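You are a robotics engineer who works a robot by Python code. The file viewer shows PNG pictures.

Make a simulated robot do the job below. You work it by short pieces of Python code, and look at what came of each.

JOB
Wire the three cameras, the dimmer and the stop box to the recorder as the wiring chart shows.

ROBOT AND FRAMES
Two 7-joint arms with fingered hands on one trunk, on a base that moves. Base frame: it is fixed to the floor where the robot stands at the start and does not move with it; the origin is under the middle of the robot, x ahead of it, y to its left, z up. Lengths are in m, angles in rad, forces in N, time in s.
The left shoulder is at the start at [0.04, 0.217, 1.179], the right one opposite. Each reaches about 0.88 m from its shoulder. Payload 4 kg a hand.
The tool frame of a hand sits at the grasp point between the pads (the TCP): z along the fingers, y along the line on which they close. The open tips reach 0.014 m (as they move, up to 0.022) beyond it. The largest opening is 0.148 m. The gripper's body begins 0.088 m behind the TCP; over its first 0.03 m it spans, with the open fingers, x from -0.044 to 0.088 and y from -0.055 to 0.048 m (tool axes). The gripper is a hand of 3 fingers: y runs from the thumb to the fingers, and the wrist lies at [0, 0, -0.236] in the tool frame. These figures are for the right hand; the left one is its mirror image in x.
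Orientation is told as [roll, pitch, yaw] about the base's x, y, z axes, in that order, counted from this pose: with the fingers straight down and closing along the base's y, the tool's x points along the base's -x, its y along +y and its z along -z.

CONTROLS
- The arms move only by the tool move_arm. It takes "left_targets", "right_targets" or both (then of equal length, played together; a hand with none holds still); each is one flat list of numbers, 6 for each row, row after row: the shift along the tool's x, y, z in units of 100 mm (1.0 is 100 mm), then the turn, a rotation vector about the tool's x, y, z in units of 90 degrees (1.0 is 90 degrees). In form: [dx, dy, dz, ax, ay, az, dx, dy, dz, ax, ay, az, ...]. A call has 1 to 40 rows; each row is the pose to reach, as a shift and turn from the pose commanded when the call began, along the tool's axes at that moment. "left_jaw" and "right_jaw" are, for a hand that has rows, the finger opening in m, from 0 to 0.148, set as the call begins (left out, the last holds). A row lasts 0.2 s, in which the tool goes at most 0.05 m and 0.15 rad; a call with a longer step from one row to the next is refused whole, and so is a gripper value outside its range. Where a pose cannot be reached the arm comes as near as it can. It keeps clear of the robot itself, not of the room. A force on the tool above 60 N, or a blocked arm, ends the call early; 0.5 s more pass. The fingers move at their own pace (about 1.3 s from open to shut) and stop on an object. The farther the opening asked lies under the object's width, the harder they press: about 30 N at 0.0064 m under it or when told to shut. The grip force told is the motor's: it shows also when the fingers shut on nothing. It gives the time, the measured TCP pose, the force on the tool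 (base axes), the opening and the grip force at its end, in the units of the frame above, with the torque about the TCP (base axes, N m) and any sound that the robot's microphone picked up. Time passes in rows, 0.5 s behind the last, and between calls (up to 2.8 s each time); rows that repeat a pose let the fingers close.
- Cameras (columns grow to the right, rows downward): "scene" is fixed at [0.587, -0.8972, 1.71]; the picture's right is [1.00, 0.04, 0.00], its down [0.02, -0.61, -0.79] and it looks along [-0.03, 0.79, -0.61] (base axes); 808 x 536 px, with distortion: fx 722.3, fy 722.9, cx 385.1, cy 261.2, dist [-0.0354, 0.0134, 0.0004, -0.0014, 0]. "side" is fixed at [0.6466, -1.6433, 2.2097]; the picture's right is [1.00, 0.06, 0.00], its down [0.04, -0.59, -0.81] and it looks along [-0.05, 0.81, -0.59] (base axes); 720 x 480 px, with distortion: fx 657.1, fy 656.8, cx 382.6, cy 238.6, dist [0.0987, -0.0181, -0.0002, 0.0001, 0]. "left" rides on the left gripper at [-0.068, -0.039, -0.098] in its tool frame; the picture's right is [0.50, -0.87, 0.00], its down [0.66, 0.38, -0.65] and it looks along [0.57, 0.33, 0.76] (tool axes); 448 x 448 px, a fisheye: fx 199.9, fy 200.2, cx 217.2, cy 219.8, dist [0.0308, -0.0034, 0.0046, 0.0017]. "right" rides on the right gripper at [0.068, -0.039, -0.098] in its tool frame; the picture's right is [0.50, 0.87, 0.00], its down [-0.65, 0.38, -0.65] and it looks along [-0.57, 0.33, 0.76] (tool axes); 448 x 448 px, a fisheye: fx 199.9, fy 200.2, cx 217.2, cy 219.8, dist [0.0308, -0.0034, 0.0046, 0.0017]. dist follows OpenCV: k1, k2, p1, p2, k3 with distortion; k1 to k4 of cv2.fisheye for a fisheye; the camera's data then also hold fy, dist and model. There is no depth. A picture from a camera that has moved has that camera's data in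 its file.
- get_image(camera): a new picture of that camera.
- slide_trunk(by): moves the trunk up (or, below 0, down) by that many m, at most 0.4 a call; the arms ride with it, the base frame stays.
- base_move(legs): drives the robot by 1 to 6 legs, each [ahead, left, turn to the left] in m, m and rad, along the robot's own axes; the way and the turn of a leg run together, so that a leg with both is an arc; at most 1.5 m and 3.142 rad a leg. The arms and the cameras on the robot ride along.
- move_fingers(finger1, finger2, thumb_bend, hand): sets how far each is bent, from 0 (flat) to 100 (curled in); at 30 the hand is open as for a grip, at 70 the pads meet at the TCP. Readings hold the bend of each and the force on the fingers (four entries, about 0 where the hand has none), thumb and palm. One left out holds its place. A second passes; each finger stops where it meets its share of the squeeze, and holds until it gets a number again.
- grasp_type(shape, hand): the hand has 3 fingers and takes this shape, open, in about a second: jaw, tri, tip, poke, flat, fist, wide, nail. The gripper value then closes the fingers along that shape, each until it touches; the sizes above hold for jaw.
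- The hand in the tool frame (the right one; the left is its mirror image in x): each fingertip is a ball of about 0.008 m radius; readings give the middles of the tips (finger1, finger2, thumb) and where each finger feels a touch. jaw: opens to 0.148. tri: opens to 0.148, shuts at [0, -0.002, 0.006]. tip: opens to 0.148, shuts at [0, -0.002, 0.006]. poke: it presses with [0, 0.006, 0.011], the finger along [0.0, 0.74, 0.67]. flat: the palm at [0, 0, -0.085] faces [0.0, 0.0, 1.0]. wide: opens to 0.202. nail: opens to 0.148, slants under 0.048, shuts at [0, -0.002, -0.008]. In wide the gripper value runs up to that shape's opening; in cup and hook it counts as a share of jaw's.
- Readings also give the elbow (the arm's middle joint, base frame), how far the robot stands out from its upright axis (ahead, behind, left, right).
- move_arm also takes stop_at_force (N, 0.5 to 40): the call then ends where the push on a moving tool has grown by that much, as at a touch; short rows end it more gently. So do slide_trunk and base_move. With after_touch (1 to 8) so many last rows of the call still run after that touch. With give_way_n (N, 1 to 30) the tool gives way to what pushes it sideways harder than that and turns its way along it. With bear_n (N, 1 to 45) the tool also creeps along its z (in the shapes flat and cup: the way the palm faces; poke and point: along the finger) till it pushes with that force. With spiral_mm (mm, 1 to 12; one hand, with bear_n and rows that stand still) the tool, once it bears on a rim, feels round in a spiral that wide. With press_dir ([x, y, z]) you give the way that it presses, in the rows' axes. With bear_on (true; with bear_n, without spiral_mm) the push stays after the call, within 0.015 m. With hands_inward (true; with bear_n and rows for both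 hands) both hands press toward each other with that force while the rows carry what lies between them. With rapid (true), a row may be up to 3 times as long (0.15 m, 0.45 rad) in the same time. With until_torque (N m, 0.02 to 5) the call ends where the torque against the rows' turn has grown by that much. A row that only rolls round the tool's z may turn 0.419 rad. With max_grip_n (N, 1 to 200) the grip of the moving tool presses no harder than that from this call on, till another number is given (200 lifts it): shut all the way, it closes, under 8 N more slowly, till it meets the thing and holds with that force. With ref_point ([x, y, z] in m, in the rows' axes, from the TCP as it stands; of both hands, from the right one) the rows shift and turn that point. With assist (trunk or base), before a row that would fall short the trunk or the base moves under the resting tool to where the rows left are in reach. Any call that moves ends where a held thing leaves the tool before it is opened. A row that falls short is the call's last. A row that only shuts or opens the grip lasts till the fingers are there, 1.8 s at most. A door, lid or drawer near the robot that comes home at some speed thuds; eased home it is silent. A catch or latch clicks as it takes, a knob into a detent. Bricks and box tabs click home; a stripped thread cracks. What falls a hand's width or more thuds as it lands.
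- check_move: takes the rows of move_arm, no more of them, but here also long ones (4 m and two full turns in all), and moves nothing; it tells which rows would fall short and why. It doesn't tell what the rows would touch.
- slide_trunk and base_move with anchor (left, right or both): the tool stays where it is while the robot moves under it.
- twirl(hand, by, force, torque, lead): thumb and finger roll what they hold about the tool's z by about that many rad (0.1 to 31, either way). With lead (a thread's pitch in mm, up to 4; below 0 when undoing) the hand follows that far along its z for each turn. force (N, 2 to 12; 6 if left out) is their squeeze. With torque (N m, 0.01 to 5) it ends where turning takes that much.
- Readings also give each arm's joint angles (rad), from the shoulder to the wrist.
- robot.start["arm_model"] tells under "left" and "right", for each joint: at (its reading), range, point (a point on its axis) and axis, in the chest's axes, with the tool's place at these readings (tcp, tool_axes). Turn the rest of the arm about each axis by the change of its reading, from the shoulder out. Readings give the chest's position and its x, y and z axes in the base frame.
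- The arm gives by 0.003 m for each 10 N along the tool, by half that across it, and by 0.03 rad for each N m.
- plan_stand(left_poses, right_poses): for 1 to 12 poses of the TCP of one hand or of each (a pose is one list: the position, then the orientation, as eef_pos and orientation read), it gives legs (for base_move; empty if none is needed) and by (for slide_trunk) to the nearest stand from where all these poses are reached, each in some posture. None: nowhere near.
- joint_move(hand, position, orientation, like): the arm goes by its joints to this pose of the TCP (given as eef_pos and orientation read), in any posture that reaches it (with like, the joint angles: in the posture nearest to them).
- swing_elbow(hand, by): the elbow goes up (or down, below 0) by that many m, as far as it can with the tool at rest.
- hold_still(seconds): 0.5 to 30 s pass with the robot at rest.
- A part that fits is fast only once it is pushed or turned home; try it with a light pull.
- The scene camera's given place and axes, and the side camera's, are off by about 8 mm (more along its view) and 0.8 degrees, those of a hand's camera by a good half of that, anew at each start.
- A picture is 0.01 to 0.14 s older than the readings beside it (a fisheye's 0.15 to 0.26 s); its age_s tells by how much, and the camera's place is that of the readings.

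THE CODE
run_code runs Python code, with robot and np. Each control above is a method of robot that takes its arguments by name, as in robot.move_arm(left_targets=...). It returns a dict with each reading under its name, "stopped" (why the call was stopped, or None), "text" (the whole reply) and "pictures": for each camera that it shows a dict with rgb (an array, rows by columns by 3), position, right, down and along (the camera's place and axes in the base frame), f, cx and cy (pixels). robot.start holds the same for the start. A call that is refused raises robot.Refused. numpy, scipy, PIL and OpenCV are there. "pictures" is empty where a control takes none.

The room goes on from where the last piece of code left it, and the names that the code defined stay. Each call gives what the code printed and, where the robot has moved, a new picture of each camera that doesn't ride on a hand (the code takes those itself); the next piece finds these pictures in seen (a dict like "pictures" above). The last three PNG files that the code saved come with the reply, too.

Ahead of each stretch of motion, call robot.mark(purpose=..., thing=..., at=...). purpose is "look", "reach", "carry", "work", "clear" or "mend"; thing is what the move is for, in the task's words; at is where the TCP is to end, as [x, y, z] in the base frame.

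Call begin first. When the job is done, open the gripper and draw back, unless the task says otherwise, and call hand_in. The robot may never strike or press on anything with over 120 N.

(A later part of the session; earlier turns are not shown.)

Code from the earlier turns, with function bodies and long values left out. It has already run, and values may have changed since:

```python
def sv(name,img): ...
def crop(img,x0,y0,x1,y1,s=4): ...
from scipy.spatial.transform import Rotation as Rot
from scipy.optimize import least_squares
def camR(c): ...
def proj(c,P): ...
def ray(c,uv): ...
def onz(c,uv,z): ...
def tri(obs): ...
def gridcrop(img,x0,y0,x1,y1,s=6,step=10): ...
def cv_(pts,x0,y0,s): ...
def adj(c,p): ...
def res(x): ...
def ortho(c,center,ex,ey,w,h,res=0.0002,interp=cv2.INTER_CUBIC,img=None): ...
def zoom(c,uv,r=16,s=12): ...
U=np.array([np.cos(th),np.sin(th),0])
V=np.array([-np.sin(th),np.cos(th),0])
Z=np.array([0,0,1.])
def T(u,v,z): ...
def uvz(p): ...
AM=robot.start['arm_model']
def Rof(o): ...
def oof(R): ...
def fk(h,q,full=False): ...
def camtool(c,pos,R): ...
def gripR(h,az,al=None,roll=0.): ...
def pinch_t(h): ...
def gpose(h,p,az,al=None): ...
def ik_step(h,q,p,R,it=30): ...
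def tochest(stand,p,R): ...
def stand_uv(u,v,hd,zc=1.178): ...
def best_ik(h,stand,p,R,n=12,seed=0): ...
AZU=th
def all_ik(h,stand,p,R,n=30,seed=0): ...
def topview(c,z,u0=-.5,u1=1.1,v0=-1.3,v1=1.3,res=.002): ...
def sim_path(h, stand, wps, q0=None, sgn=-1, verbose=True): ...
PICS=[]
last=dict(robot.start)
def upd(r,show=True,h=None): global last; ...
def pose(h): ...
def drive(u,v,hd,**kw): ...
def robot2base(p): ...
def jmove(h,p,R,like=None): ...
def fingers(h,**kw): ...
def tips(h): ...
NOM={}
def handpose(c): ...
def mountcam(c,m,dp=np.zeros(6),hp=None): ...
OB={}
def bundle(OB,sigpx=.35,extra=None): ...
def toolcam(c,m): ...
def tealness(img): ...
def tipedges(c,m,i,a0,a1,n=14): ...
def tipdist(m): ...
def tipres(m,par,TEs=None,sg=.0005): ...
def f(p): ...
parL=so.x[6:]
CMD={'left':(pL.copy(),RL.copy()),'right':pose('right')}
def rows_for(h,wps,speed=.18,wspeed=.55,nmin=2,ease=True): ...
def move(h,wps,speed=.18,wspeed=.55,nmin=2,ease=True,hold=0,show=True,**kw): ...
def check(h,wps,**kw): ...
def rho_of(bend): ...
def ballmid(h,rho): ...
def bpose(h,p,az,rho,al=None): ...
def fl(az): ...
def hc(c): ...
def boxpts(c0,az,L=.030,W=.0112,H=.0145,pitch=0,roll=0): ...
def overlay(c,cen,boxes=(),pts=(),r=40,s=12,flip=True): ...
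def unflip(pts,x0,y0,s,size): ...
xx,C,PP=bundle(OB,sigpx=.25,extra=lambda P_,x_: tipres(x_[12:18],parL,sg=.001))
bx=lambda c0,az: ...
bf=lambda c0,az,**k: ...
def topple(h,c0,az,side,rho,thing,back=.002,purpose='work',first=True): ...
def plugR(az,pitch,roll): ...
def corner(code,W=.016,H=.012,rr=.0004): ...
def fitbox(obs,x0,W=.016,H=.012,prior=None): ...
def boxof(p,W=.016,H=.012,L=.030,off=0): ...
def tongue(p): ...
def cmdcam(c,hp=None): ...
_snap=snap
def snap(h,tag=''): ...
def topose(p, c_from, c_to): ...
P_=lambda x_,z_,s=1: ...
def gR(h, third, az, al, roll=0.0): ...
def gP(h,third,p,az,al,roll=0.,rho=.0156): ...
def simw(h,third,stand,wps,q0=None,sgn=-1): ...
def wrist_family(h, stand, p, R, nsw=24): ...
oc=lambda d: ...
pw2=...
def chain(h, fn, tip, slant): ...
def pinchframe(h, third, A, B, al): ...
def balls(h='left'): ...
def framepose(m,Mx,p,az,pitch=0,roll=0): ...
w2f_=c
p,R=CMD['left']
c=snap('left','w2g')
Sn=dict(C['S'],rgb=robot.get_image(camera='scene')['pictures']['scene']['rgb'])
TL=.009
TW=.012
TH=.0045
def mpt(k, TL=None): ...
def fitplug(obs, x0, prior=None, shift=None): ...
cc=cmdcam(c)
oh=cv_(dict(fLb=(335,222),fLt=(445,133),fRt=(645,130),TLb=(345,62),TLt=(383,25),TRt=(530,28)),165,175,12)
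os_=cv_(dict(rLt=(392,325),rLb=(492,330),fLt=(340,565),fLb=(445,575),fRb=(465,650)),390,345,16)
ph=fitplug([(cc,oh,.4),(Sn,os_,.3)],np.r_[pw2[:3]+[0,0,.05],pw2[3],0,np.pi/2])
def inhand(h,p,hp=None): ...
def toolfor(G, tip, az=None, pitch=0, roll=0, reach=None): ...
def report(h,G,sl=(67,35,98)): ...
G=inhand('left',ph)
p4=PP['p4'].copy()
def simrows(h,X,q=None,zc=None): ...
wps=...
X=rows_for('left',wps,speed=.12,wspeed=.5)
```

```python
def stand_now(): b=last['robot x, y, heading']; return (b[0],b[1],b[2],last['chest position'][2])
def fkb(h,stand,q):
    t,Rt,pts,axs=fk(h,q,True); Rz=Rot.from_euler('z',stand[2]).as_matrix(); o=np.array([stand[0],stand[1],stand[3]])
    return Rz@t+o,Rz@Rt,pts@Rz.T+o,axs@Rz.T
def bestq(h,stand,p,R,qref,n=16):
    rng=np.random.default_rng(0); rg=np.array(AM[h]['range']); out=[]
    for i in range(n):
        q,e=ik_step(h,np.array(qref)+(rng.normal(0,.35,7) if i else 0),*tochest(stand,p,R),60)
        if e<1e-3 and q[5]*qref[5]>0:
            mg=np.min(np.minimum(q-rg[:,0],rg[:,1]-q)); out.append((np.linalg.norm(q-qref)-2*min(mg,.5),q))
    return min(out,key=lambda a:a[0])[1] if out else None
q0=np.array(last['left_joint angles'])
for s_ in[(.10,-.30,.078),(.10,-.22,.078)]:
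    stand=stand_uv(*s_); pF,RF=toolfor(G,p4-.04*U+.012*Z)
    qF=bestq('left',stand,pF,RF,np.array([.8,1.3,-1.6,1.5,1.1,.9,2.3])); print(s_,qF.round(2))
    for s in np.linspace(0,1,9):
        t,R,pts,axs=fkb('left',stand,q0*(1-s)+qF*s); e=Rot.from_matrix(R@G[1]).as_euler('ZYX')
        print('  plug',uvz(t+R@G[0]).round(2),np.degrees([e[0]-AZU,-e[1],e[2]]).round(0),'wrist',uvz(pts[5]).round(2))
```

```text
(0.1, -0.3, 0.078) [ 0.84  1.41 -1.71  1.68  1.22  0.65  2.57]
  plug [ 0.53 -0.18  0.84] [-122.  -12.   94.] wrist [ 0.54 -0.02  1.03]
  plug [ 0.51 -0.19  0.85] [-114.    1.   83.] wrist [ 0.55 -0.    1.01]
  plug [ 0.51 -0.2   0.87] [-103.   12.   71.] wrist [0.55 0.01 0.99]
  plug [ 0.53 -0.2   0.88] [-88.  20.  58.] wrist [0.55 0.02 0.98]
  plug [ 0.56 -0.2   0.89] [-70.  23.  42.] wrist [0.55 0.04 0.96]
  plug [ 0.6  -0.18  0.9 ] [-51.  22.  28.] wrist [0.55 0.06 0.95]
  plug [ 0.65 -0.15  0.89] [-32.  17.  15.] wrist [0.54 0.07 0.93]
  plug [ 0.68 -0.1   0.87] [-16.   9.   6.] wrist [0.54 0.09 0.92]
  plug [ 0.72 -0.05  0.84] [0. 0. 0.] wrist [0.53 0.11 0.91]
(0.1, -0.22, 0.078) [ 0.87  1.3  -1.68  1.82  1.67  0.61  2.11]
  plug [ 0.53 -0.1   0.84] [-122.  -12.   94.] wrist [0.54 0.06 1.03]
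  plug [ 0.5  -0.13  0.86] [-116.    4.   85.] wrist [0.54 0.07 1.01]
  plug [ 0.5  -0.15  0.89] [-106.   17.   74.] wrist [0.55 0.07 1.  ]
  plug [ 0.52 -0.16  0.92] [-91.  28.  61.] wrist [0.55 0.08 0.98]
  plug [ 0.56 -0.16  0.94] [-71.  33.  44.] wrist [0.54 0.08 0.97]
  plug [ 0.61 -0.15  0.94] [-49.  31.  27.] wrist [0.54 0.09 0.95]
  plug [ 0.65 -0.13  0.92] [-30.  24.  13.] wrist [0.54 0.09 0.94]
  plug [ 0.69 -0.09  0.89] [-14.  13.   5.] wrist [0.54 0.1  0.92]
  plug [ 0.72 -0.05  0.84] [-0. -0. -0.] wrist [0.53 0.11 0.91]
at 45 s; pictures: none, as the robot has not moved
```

```python
def resync(h):
    c=_snap(h,'sync'); CMD[h]=handpose(c); PICS.pop()
def jpath(h,pF,RF,qref,n=8,lift=0.):
    stand=stand_now(); q0=np.array(last[h+'_joint angles']); qF=bestq(h,stand,pF,RF,np.array(qref)); print('qF',qF.round(2))
    t0,R0_=fkb(h,stand,q0)[:2]; dp=CMD[h][0]-t0; dr=Rot.from_matrix(CMD[h][1]@R0_.T).as_rotvec(); w=[]
    for s in np.linspace(0,1,n+1)[1:-1]:
        t,R=fkb(h,stand,q0*(1-s)+qF*s)[:2]; w.append((t+dp*(1-s)+lift*np.sin(np.pi*s)*Z,Rot.from_rotvec(dr*(1-s)).as_matrix()@R))
    return w+[(pF,RF)]
pF,RF=toolfor(G,p4-.04*U+.008*Z)
robot.mark(purpose='carry',thing='white lead plug to port 4',at=pF.round(3).tolist())
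drive(.10,-.30,.078); resync('left'); tips('left')
wps=jpath('left',pF,RF,[.84,1.41,-1.71,1.68,1.22,.65,2.57])
txt=check('left',wps,speed=.12,wspeed=.6); print(txt)
if txt.startswith('every row'):
    move('left',wps,speed=.12,wspeed=.6,hold=1); tips('left')
c=snap('left','p4a'); cc=cmdcam(c)
def plugnow(h,G,hp=None):
    pt,Rt=hp or CMD[h]; e=Rot.from_matrix(Rt@G[1]).as_euler('ZYX'); return np.r_[pt+Rt@G[0],e[0],-e[1],e[2]]
pn=plugnow('left',G)
sv('l.png',crop(c['rgb'],0,0,448,448,3))
sv('a.png',overlay(cc,pn[:3]+.03*U,[boxof(pn),tongue(pn)],[PP[k] for k in('p3','p4','p5','p2')],r=60,s=10,flip=False))
```

```text
t 47.0 left uvz [ 0.5331 -0.1738  0.8473] F [ 0.   0.5 -0.4] w 0.0105 gf 6.4 q [ 1.06  1.38 -1.54  2.08 -1.44  0.77  2.77]
t 47.0 right uvz [ 0.2732 -0.8028  1.0308] F [-0.5  0.6  1. ] w 0.1478 gf 0.1 q [ 1.33  1.9  -1.31  2.08  2.56 -1.25 -1.62]
base [ 0.0989 -0.302 ] 0.081
bend [88.0, 66.0, 65.0] rho [0.0166 0.014  0.0109] z [-0.0227  0.0091 -0.0019] ff [0.1, 6.4, 0.1, 0.1, 6.5, 0.1] w 0.0105 gf 6.4 {'left_touch': [None, [0.009, 0.0042, 0.0077], [0.0049, -0.0064, 0.0054]]}
qF [ 0.84  1.4  -1.71  1.67  1.21  0.65  2.59]
every row is in reach
left fingertips at the last pose, as now bent (base frame): [[0.64, 0.238, 0.853], [0.668, 0.24, 0.829], [0.665, 0.245, 0.854]]
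t 52.4 left uvz [ 0.7092 -0.0376  0.8433] F [-0.2  0.7 -0.2] w 0.0107 gf 6.8 q [ 0.39  1.41 -1.19  1.7   1.17  0.56  2.61]
  rows 25 err mm [-1.3 -0.   0.7] rot [0.    0.001 0.002]
bend [88.0, 66.0, 65.0] rho [0.0166 0.0141 0.0108] z [-0.0227  0.0087 -0.0029] ff [0.2, 6.6, 0.2, 0.0, 6.5, 0.0] w 0.0107 gf 6.8 {'left_touch': [None, [0.0091, 0.004, 0.0078], [0.0037, -0.0071, 0.0052]]}
crop origin 138 111 scale 10 size 1200
at 52 s; pictures: scene, side, l.png, a.png
```

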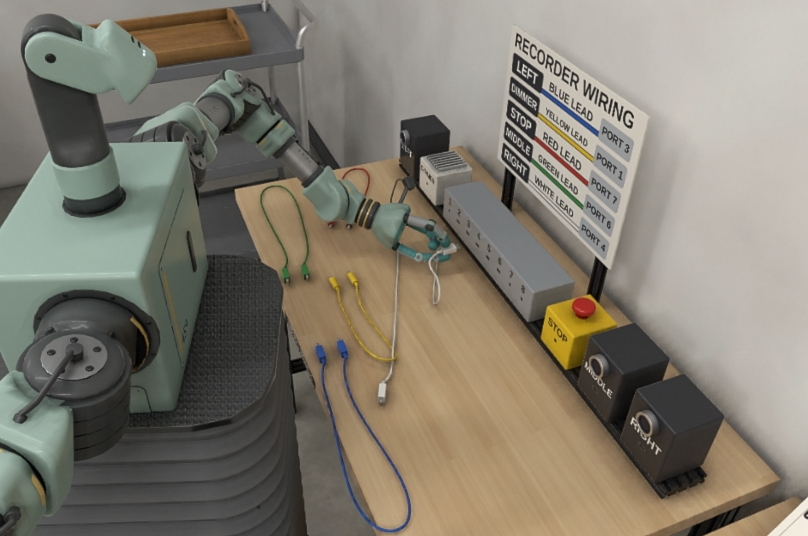

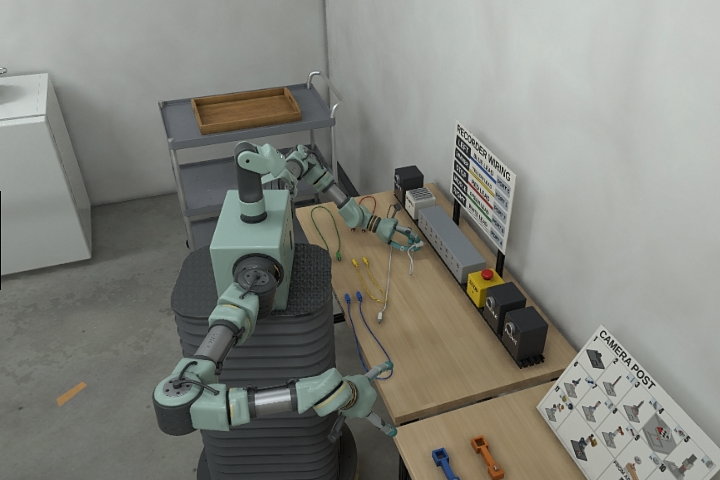

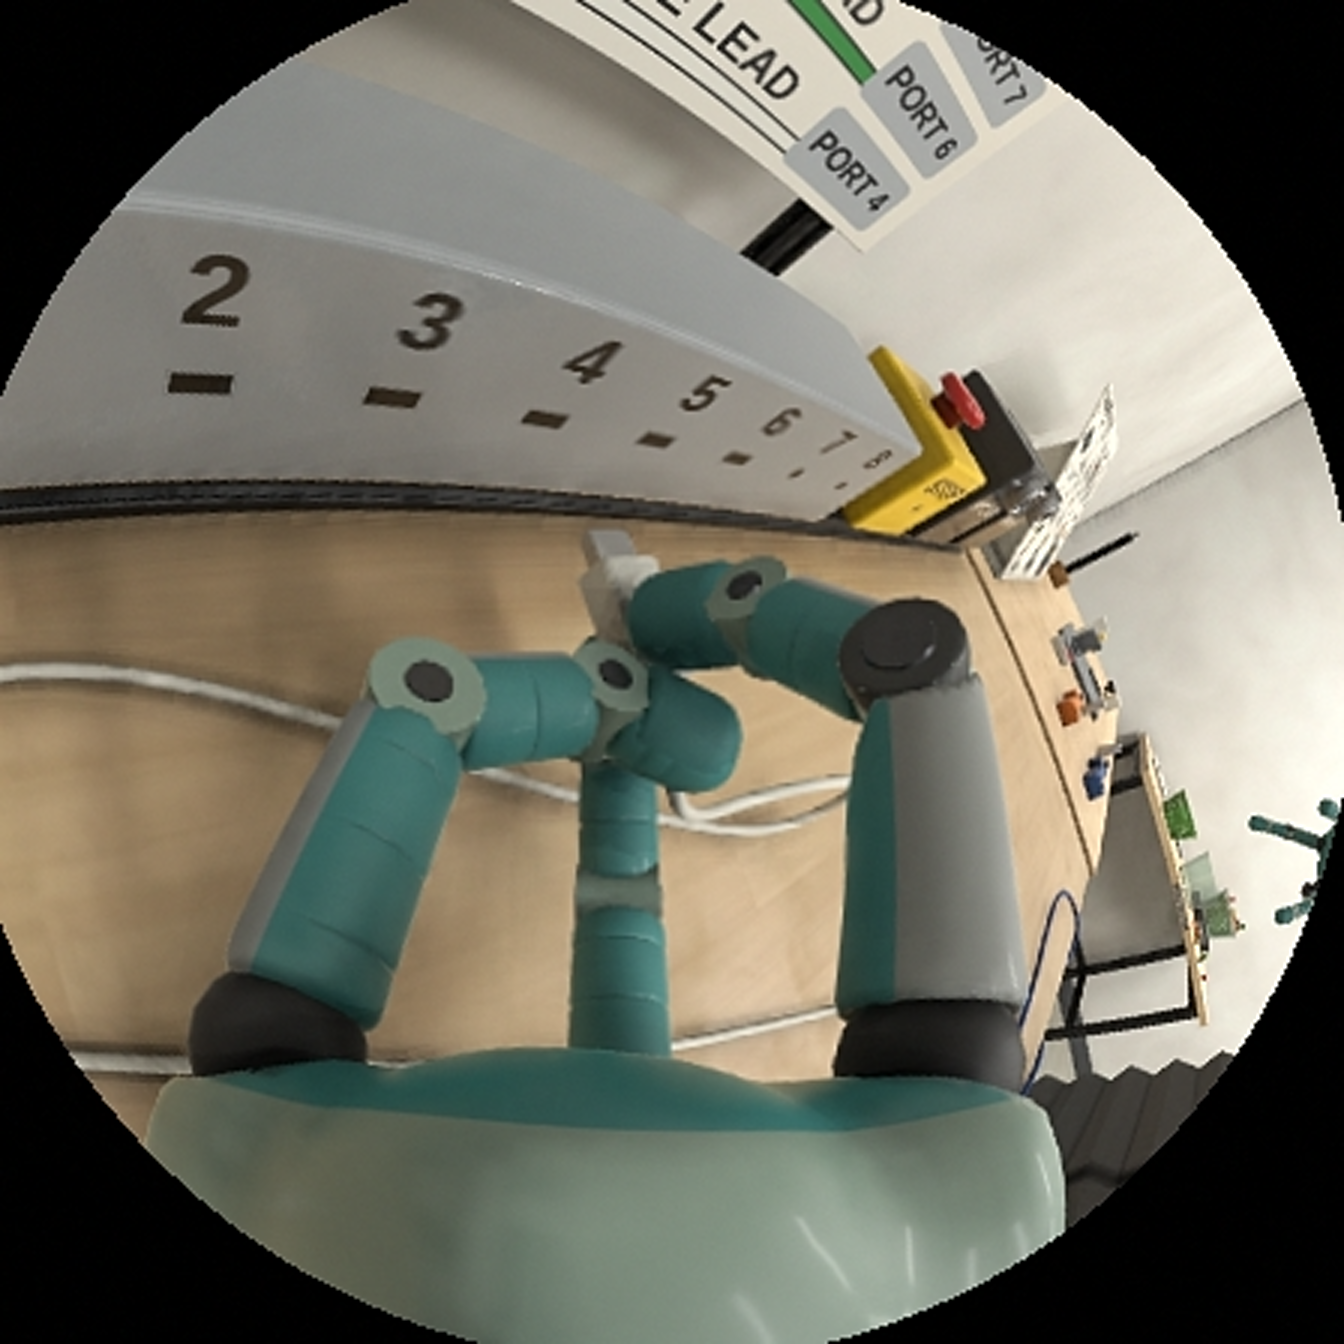

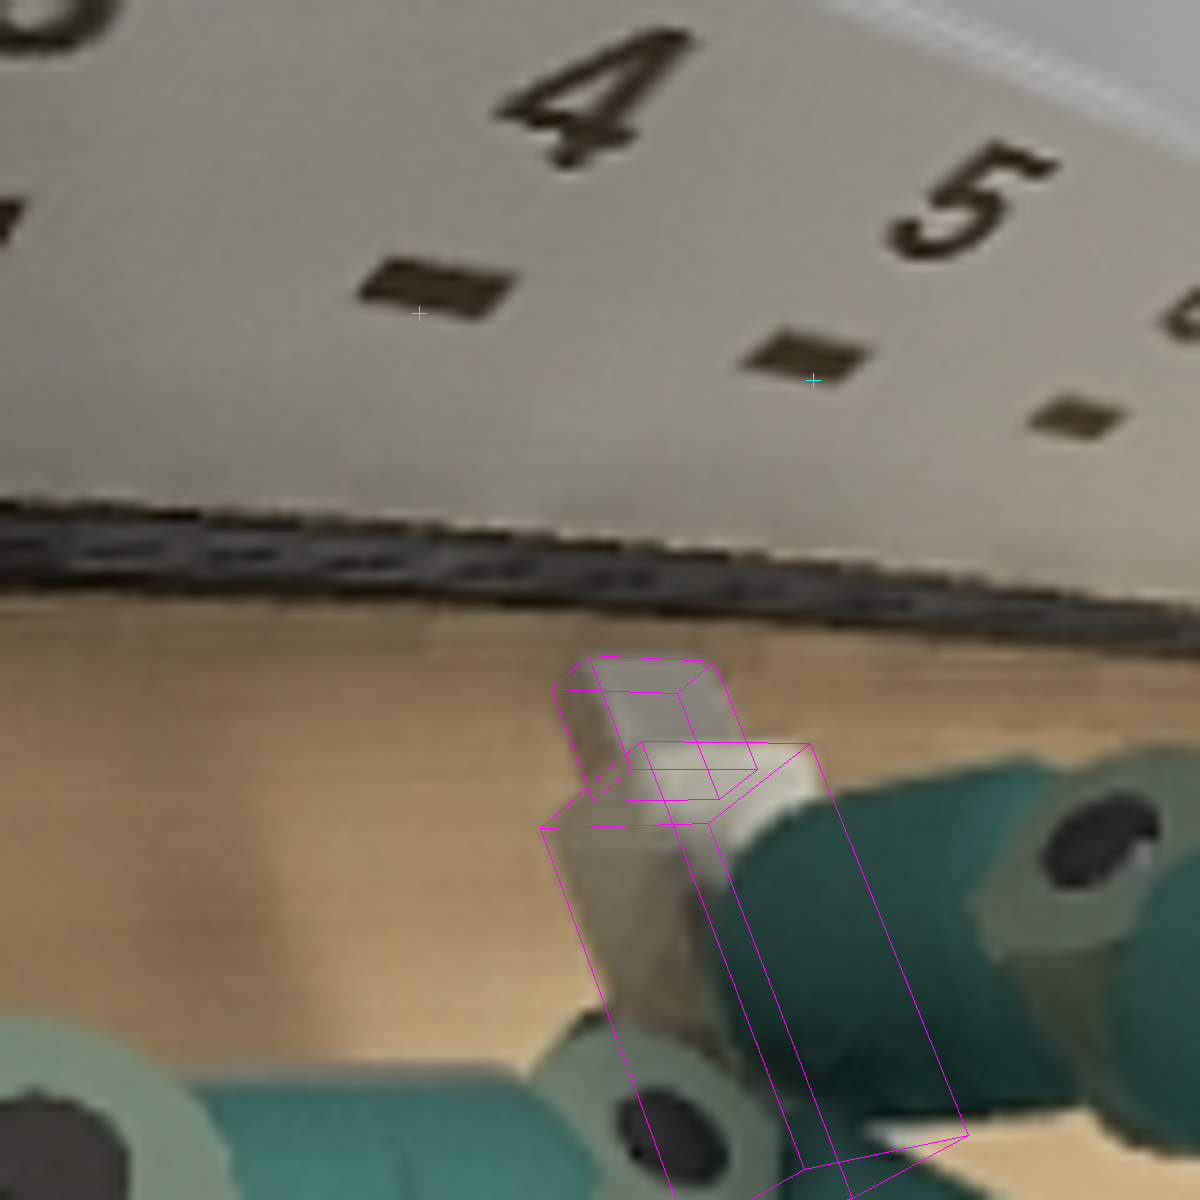

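```python
def blob(cam,P,w=.024,h=.014,res=.0001,it=2):
    # centre (pixel) and size of a dark socket, measured in the rectified panel plane
    P=np.array(P)
    for _ in range(it):
        g=ortho(cam,P,-V,-Z,w,h,res,img=cam['rgb'].astype(np.float32).mean(2)); H_,W_=g.shape
        yy,xx_=np.mgrid[:H_,:W_]; bm=(yy<H_*.12)|(yy>H_*.88)|(xx_<W_*.08)|(xx_>W_*.92)
        A=np.c_[np.ones(bm.sum()),xx_[bm],yy[bm]]; k=np.linalg.lstsq(A,g[bm],rcond=None)[0]; bg=k[0]+k[1]*xx_+k[2]*yy
        d=bg-g; top=np.percentile(d,99); wgt=np.clip((d/top-.25)/.5,0,1)
        cx=(wgt*xx_).sum()/wgt.sum(); cy=(wgt*yy).sum()/wgt.sum()
        sx=np.sqrt(12*(wgt*(xx_-cx)**2).sum()/wgt.sum())*res; sy=np.sqrt(12*(wgt*(yy-cy)**2).sum()/wgt.sum())*res
        P=P-V*(cx-W_/2+.5)*res-Z*(cy-H_/2+.5)*res
    return proj(cam,P)[0],P,(sx,sy)
o={}
for k in('p2','p3','p4','p5','p6','p7','p8'):
    uv,Pk,sz=blob(cc,PP[k]+[0,0,.002],it=3); o[k]=uv; print(k,uv.round(2),uvz(Pk),np.round(np.array(sz)*1000,1))
o['stop']=np.array([916,508])/3-.5
OB[('left','p4a')]=o
sv('a.png',ortho(cc,PP['p4']+.01*Z,-V,-Z,.2,.06,.00013))
for k in('w1','w2','w1fL','w1fR','w1rL','w1rR'): pass
xx,C,PP=bundle(OB,sigpx=.25,extra=lambda P_,x_: tipres(x_[12:18],parL,sg=.001))
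for k in PP:
    if k[0]=='p' or k in('stop','dim','mid','rig'): print(k,uvz(PP[k]))
print(xx[24:24+6*(len(OB)-2)].reshape(-1,6))
```

```text
p2 [ 66.35 127.51] [0.7792 0.0389 0.8346] [12.9  5.4]
p3 [130.38 132.21] [ 0.7797 -0.0046  0.8343] [12.9  5.4]
p4 [181.22 139.38] [ 0.7795 -0.0479  0.8347] [12.9  5.4]
p5 [218.3  146.38] [ 0.7788 -0.09    0.8355] [12.7  5.6]
p6 [245.25 152.46] [ 0.779  -0.1333  0.8355] [12.7  5.7]
p7 [265.01 157.41] [ 0.7784 -0.1748  0.8363] [6.  5.6]
p8 [279.89 161.48] [ 0.7785 -0.2178  0.8363] [7.1 5.4]
rms 0.1895427623011808
S [-0.0075 -0.0048 -0.0055 -0.005  -0.0093 -0.0059] +- [0.0031 0.0021 0.003  0.0021 0.0029 0.0017]
D [ 0.0003  0.0062  0.0039  0.001  -0.0036 -0.0064] +- [0.0046 0.004  0.0051 0.0023 0.0027 0.0019]
left [ 0.0036 -0.005   0.0003  0.0062  0.0032  0.0044] +- [0.0004 0.0004 0.0004 0.002  0.0019 0.0018]
right [ 0.002   0.0013 -0.0044  0.0039  0.007  -0.0028] +- [0.0017 0.0013 0.0019 0.0028 0.0031 0.0024]
dim [0.7798 0.1999 0.8312]
mid [ 0.7774 -0.4621  0.8343]
p1 [0.7796 0.0833 0.8314]
p2 [0.7786 0.0385 0.833 ]
p3 [ 0.7788 -0.0057  0.8329]
p4 [ 0.7783 -0.0497  0.8333]
p5 [ 0.7784 -0.0938  0.8333]
p6 [ 0.7785 -0.1381  0.8332]
p7 [ 0.7783 -0.1822  0.8333]
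p8 [ 0.7782 -0.226   0.8333]
rig [ 0.7782 -0.5814  0.8327]
stop [ 0.7784 -0.3418  0.8329]
[[ 0.0001 -0.0005  0.0004 -0.0006 -0.0008 -0.0004]
 [ 0.0001 -0.0002 -0.0002 -0.0011 -0.     -0.0014]
 [-0.0004  0.0002  0.0008  0.0004  0.0008  0.0016]
 [ 0.0005 -0.0004 -0.0003 -0.0002 -0.0002 -0.0003]
 [-0.0001  0.0003  0.0003  0.0007  0.0004  0.0017]
 [ 0.0005  0.0006 -0.0007  0.0005  0.0002  0.0001]
 [-0.0007  0.0001 -0.0002  0.0005  0.0003 -0.0026]]
at 52 s; pictures: a.png
```

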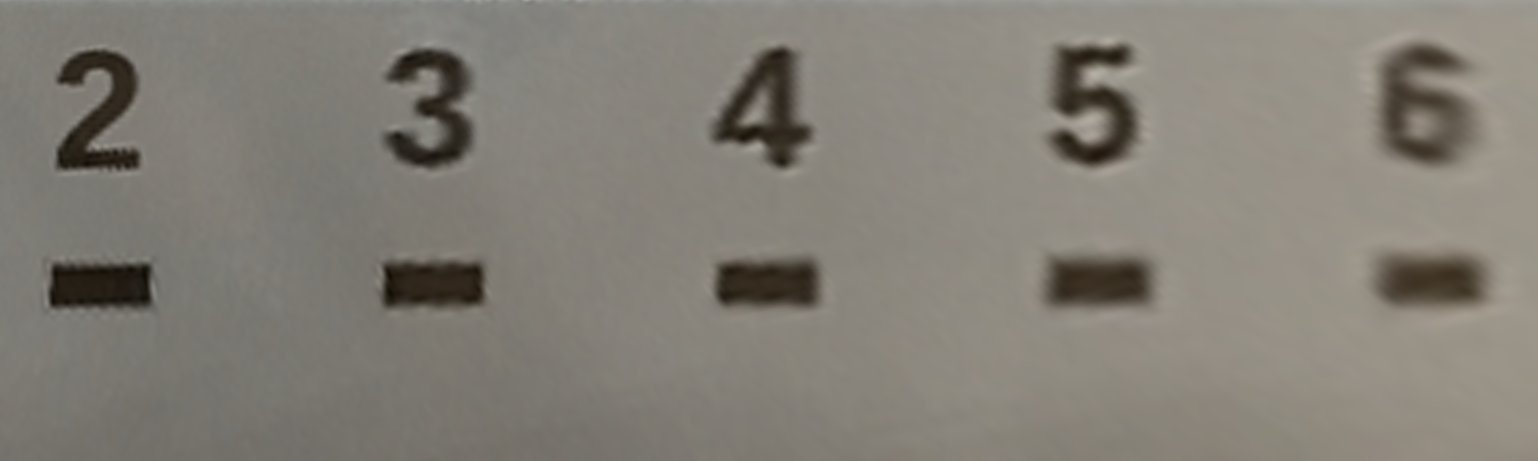

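```python
mL=xx[12:18].copy(); mR=xx[18:24].copy()
PITCH=.04405
def rowfit(cam,o,target,guess):
    # o: {port number: pixel}; returns the target socket and the row's direction, in the frame of this camera pose
    ks=np.array(list(o)); uv=np.array(list(o.values()))
    def f(p):
        d=V+p[3]*U+p[4]*Z; d/=np.linalg.norm(d)
        return np.r_[((proj(cam,p[:3]-(ks-target)[:,None]*PITCH*d)-uv)/.12).ravel(),p[3:5]/.004]
    so=least_squares(f,np.r_[guess,0,0],x_scale=1e-3); sd=np.sqrt(np.diag(np.linalg.inv(so.jac.T@so.jac)))
    print('socket',uvz(so.x[:3]),'dir',so.x[3:],'rms %.2f'%np.sqrt(np.mean(so.fun**2)),'sd mm',(sd[:3]*1000).round(2)); return so.x[:3]
cc=cmdcam(c)
sock=rowfit(cc,{int(k[1]):v for k,v in o.items() if k[0]=='p'},4,PP['p4'])
Sn=dict(C['S'],rgb=seen['scene']['rgb'])
oh=cv_(dict(fLb=(545,828),fLt=(640,745),fRt=(806,748),TLb=(553,692),TLt=(592,659),TRt=(708,663)),138,111,10)
pn=plugnow('left',G)
pn2=fitplug([(cc,oh,.3)],pn,prior=np.array([.001]*3+[.02]*3)); print(uvz(pn[:3]))
sv('a.png',overlay(Sn,pn[:3],[boxof(pn2),tongue(pn2)],[PP[k] for k in('p3','p4','p5','p2')],r=45,s=14,flip=False))
sv('b.png',gridcrop(c['rgb'],185,168,230,218,22,5))
```

```text
socket [ 0.7811 -0.0493  0.8332] dir [-0.0001 -0.0025] rms 0.34 sd mm [0.15 0.05 0.13]
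centre [ 0.7156 -0.0479  0.8397] az -0.6 pitch -0.7 roll -0.3 rms 0.80 sd [0.5 0.4 0.6] [0.6 0.7 0.8] shift []
[ 0.7155 -0.0481  0.8396]
crop origin 404 203 scale 14 size 1260
at 52 s; pictures: a.png, b.png
```

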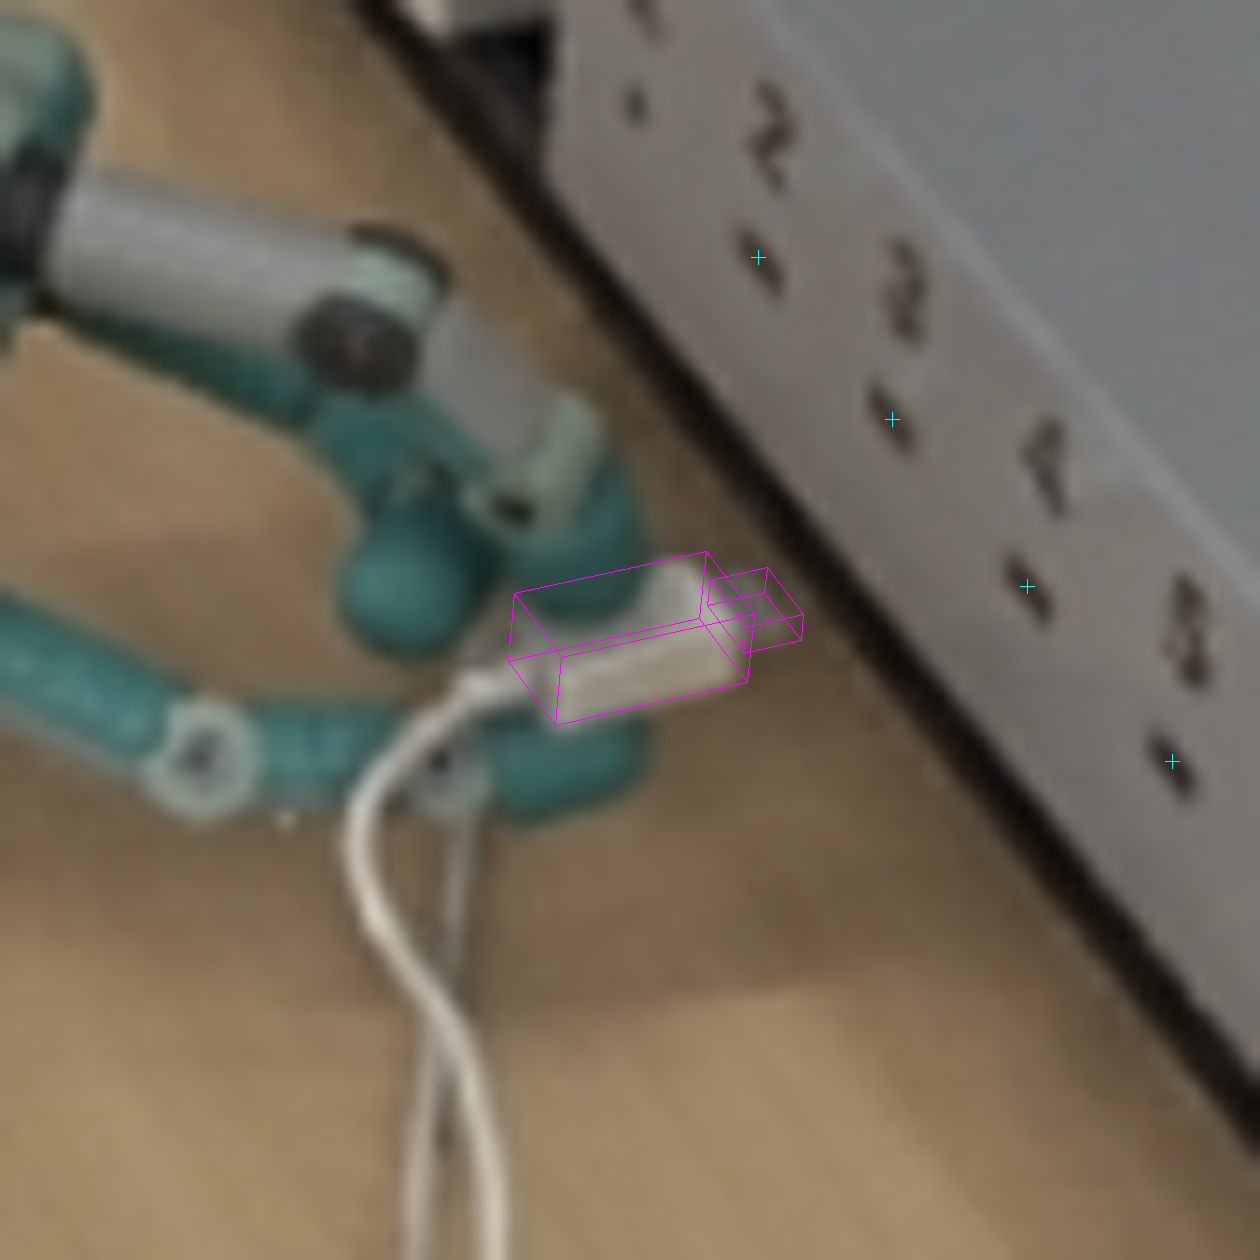

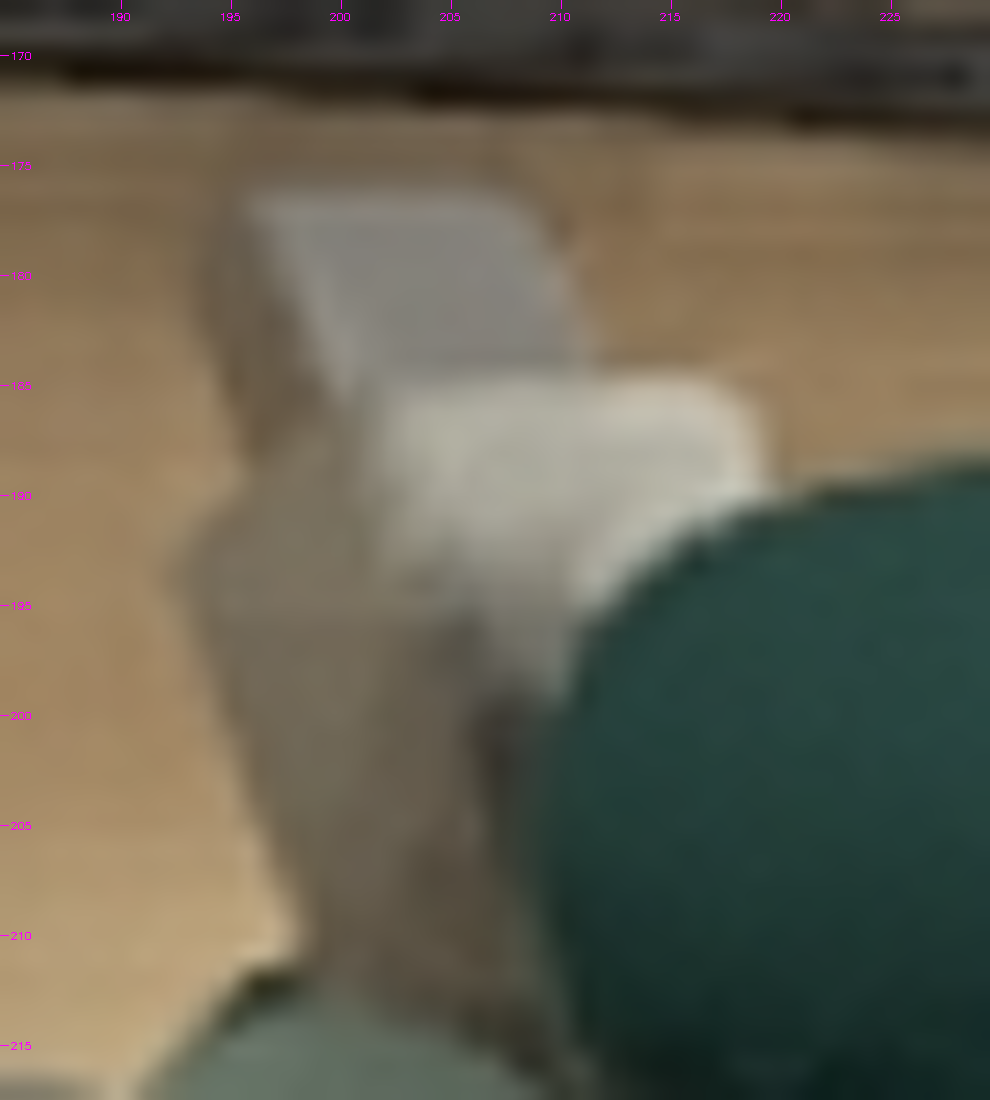

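```python
G=inhand('left',pn2)
tgt=toolfor(G,sock-.004*U)
robot.mark(purpose='carry',thing='white lead plug to port 4',at=tgt[0].round(3).tolist())
move('left',[tgt],speed=.04,hold=2)
def look_row(h,tag,target,ports,guess):
    c=snap(h,tag); cam=cmdcam(c); o={}
    for k in ports:
        o[k]=blob(cam,guess-(k-target)*PITCH*V,it=3)[0]
    return c,cam,rowfit(cam,o,target,guess)
def slot(P,w=.013,h=.0055): return np.array([P+a*1e-5*U+b*w/2*V+c_*h/2*Z for a in(-1,1) for b in(-1,1) for c_ in(-1,1)])
c,cc,sock2=look_row('left','p4b',4,(2,3,5,6),sock)
pn=plugnow('left',G); tip=pn[:3]+plugR(*pn[3:])[:,0]*.024; print('tip - socket mm',(uvz(tip-sock2)*1000).round(2))
sv('a.png',overlay(cc,tip,[boxof(pn),tongue(pn),slot(sock2)],r=25,s=22,flip=False))
sv('b.png',overlay(cc,tip,[],r=25,s=22,flip=False))
```

```text
t 53.8 left uvz [ 0.7472 -0.0392  0.8363] F [-0.4 -0.5 -0.3] w 0.0107 gf 6.7 q [ 0.48  1.33 -1.2   1.57  1.05  0.5   2.76]
  rows 7 err mm [-0.6 -0.1  0.2] rot [ 0. -0.  0.]
socket [ 0.7818 -0.0488  0.8341] dir [-0.0007 -0.0014] rms 0.26 sd mm [0.11 0.05 0.13]
tip - socket mm [-4.69 -0.5  -0.93]
crop origin 176 153 scale 22 size 1100 
crop origin 176 153 scale 22 size 1100
at 54 s; pictures: scene, side, a.png, b.png
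```

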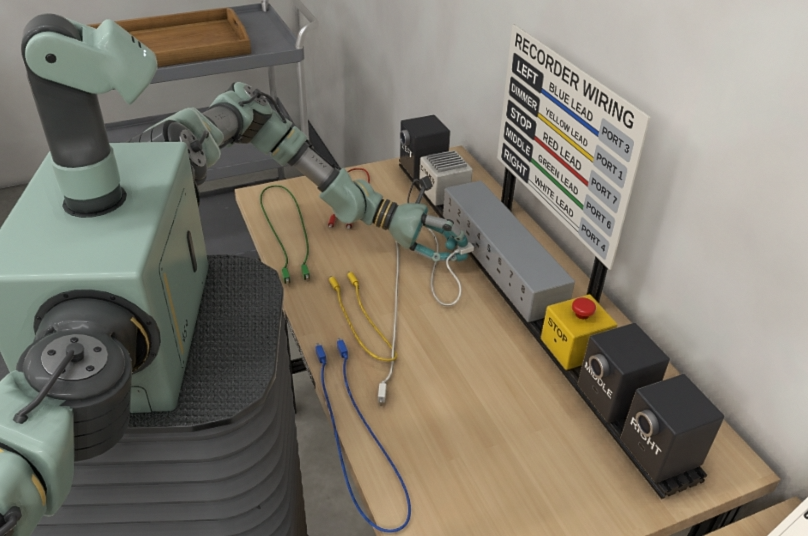

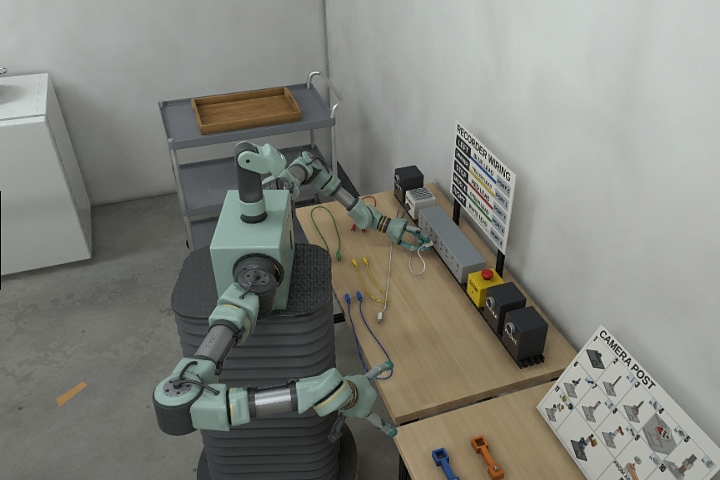

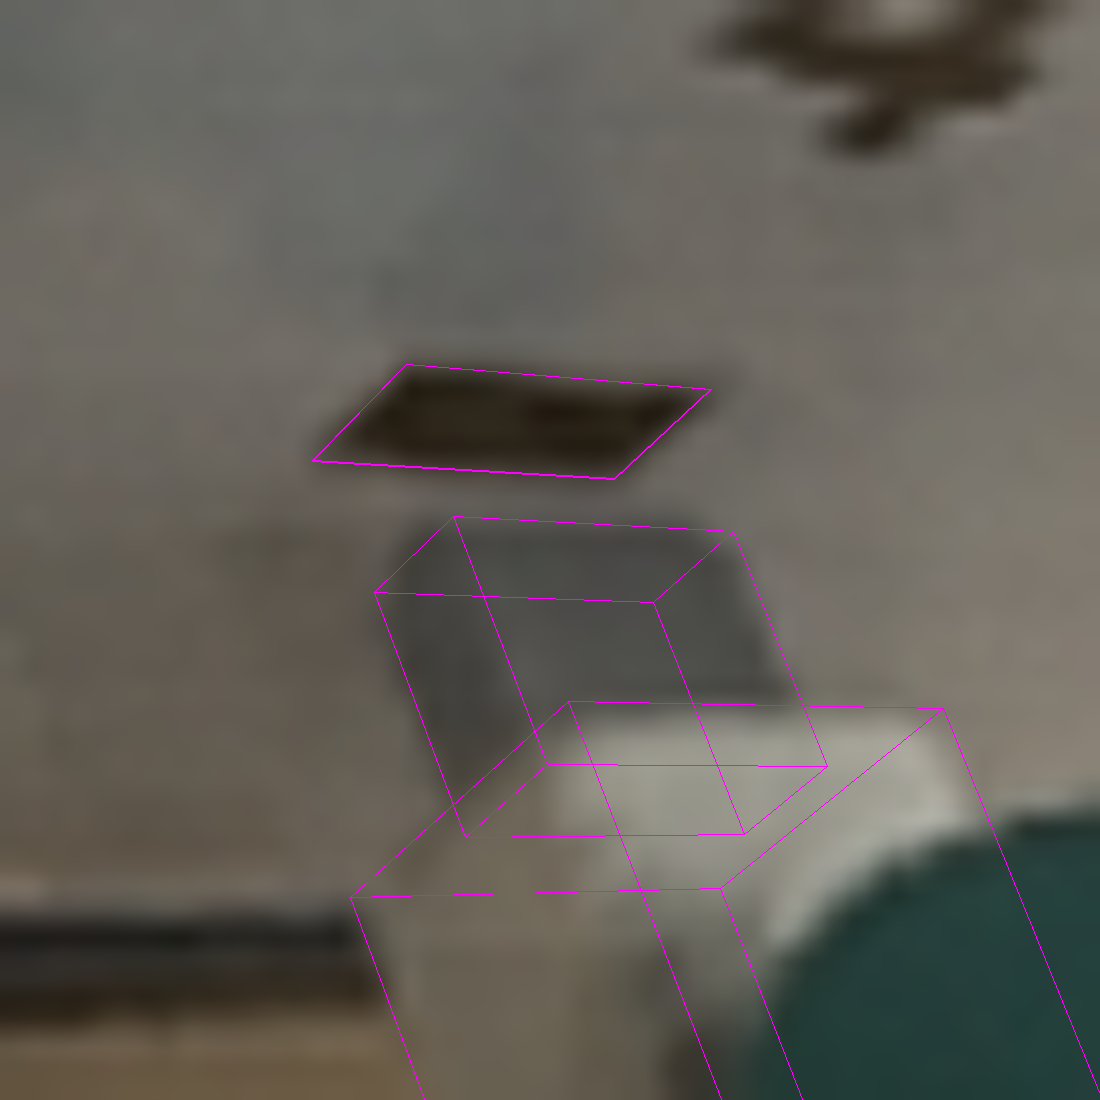

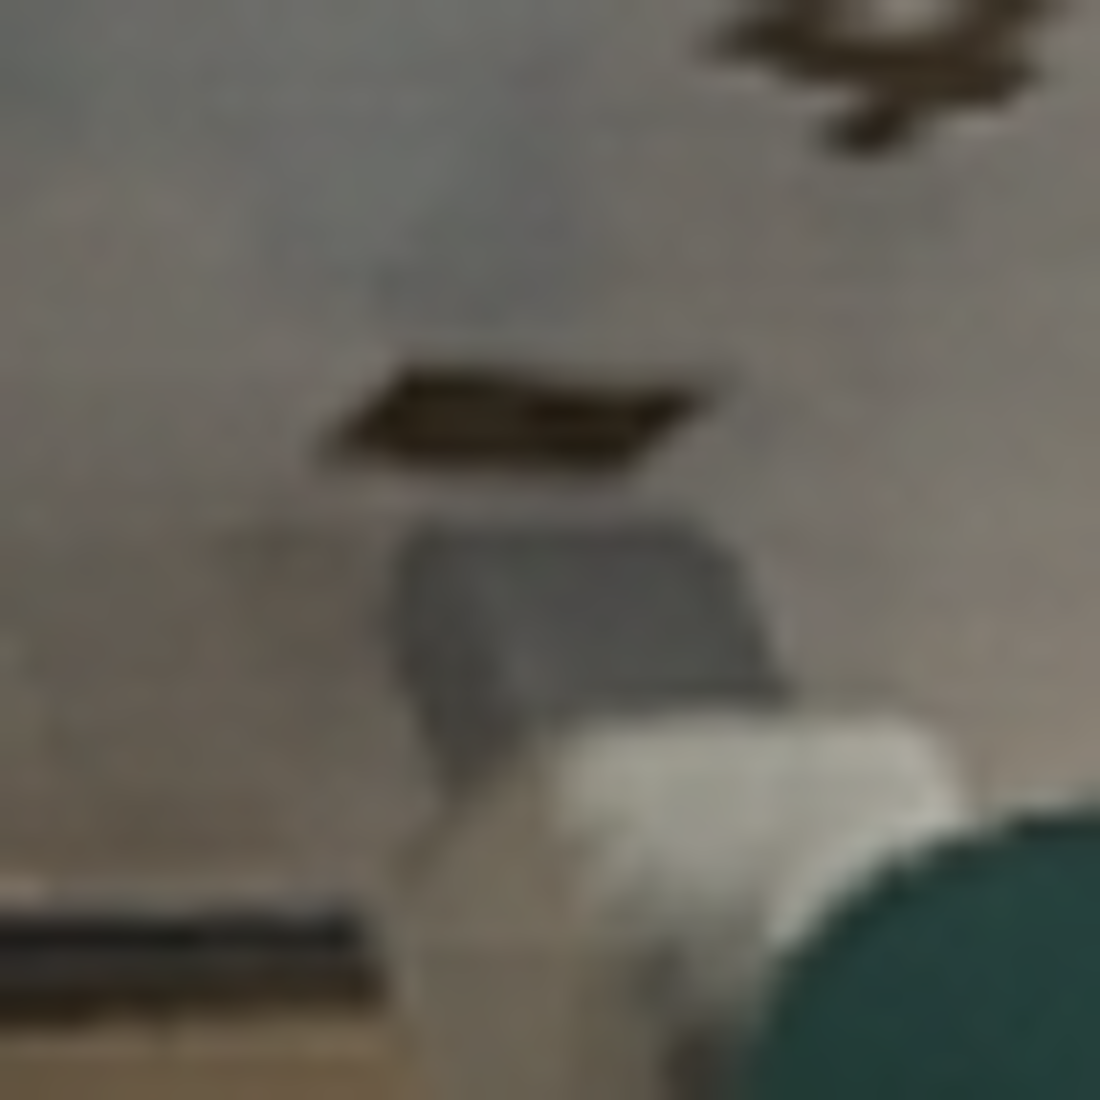

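```python
sock=sock2
w=[toolfor(G,sock-.002*U),toolfor(G,sock+.0095*U)]
robot.mark(purpose='work',thing='white lead plug into port 4',at=w[-1][0].round(3).tolist())
r=move('left',w,speed=.008,ease=False,hold=2,stop_at_force=5); tips('left'); print([l for l in r['text'].split('\n') if not l.startswith(('left_','right_'))])
c,cc,sock2=look_row('left','p4c',4,(2,3),sock)
pn=plugnow('left',G); tip=pn[:3]+plugR(*pn[3:])[:,0]*.024; print('tip - socket mm',(uvz(tip-sock2)*1000).round(2))
sv('a.png',np.hstack([overlay(cc,tip,[boxof(pn),tongue(pn),slot(sock2)],r=25,s=16,flip=False),overlay(cc,tip,[],r=25,s=16,flip=False)]))
```

```text
t 56.3 left uvz [ 0.7603 -0.0397  0.8378] F [-3.4 -2.1  0.1] w 0.0096 gf 5.9 q [ 0.53  1.31 -1.22  1.52  0.98  0.48  2.85]
  rows 11 err mm [-1.7 -1.1  0.7] rot [ 0.    -0.    -0.002]
bend [88.0, 66.0, 65.0] rho [0.0166 0.0113 0.0087] z [-0.0227  0.0097 -0.0034] ff [0.0, 5.9, 0.1, 0.1, 6.3, 0.0] w 0.0096 gf 5.9 {'left_touch': [None, [0.0085, 0.0051, 0.0078], [0.0053, -0.0046, 0.0047]]}
['clock: 56.3', "left joints allow a turn about the tool's z of: [6.283, -0.175]", 'trunk travel left (down, up): [-0.348, 0.157]', 'robot x, y, heading: [0.2114, -0.2374, 0.081]', 'stands out: [0.554, 0.276, 0.629, 0.641]', 'chest position: [0.2142, -0.2354, 1.1764]', 'chest axes: [[0.9966, 0.0823, -0.0018], [-0.0823, 0.9966, 0.0002], [0.0019, -0.0001, 1.0]]']
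socket [ 0.7826 -0.0483  0.8331] dir [-0.0022 -0.0013] rms 0.29 sd mm [0.18 0.07 0.25]
tip - socket mm [ 8.65 -0.55  0.99]
crop origin 176 153 scale 16 size 800 
crop origin 176 153 scale 16 size 800
at 56 s; pictures: scene, side, a.png
```

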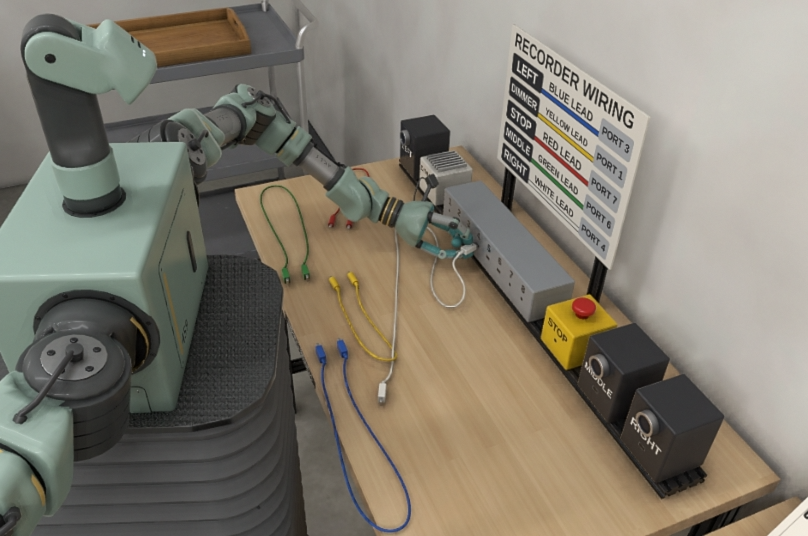

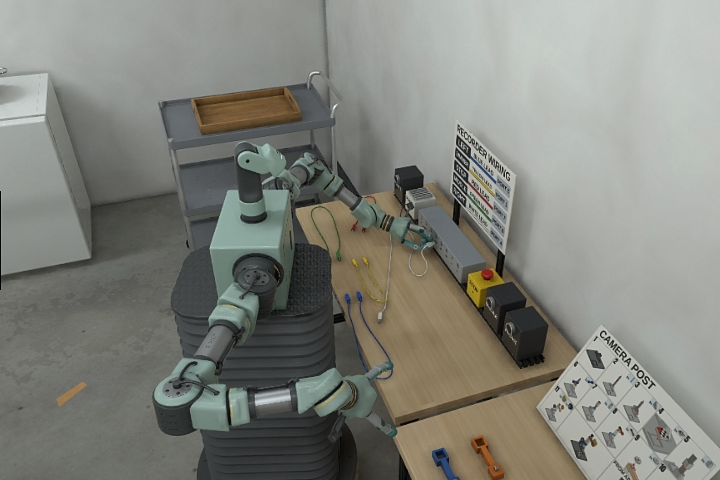

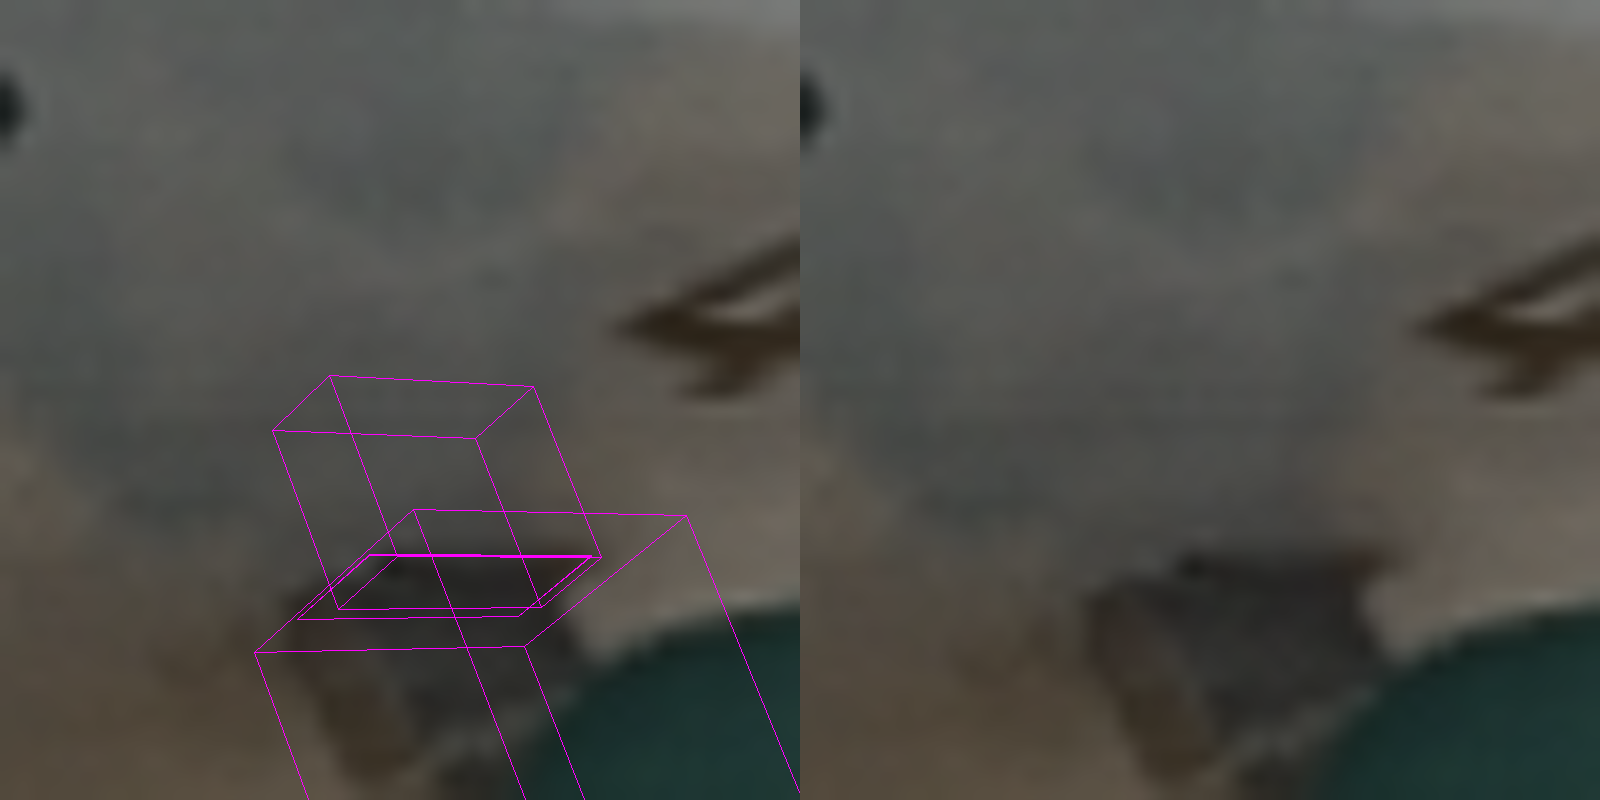

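```python
Sn=dict(C['S'],rgb=seen['scene']['rgb'])
def bright(im,g=.6): return (255*(im/255.)**g).astype(np.uint8)
sv('a.png',bright(gridcrop(c['rgb'],170,165,260,265,12,5)))
sv('b.png',gridcrop(Sn['rgb'],425,210,500,280,16,5))
print(last['left_fingertips'],last['left_touch'],last.get('left_mean force'),last['left_torque'])
```

```text
[[0.0139, -0.009, -0.0227], [0.009, 0.0068, 0.0097], [0.0003, -0.0087, -0.0034]] [None, [0.0085, 0.0051, 0.0078], [0.0053, -0.0046, 0.0047]] [-2.05, -1.89, 0.01] [-0.02, 0.04, -0.04]
at 56 s; pictures: a.png, b.png
```

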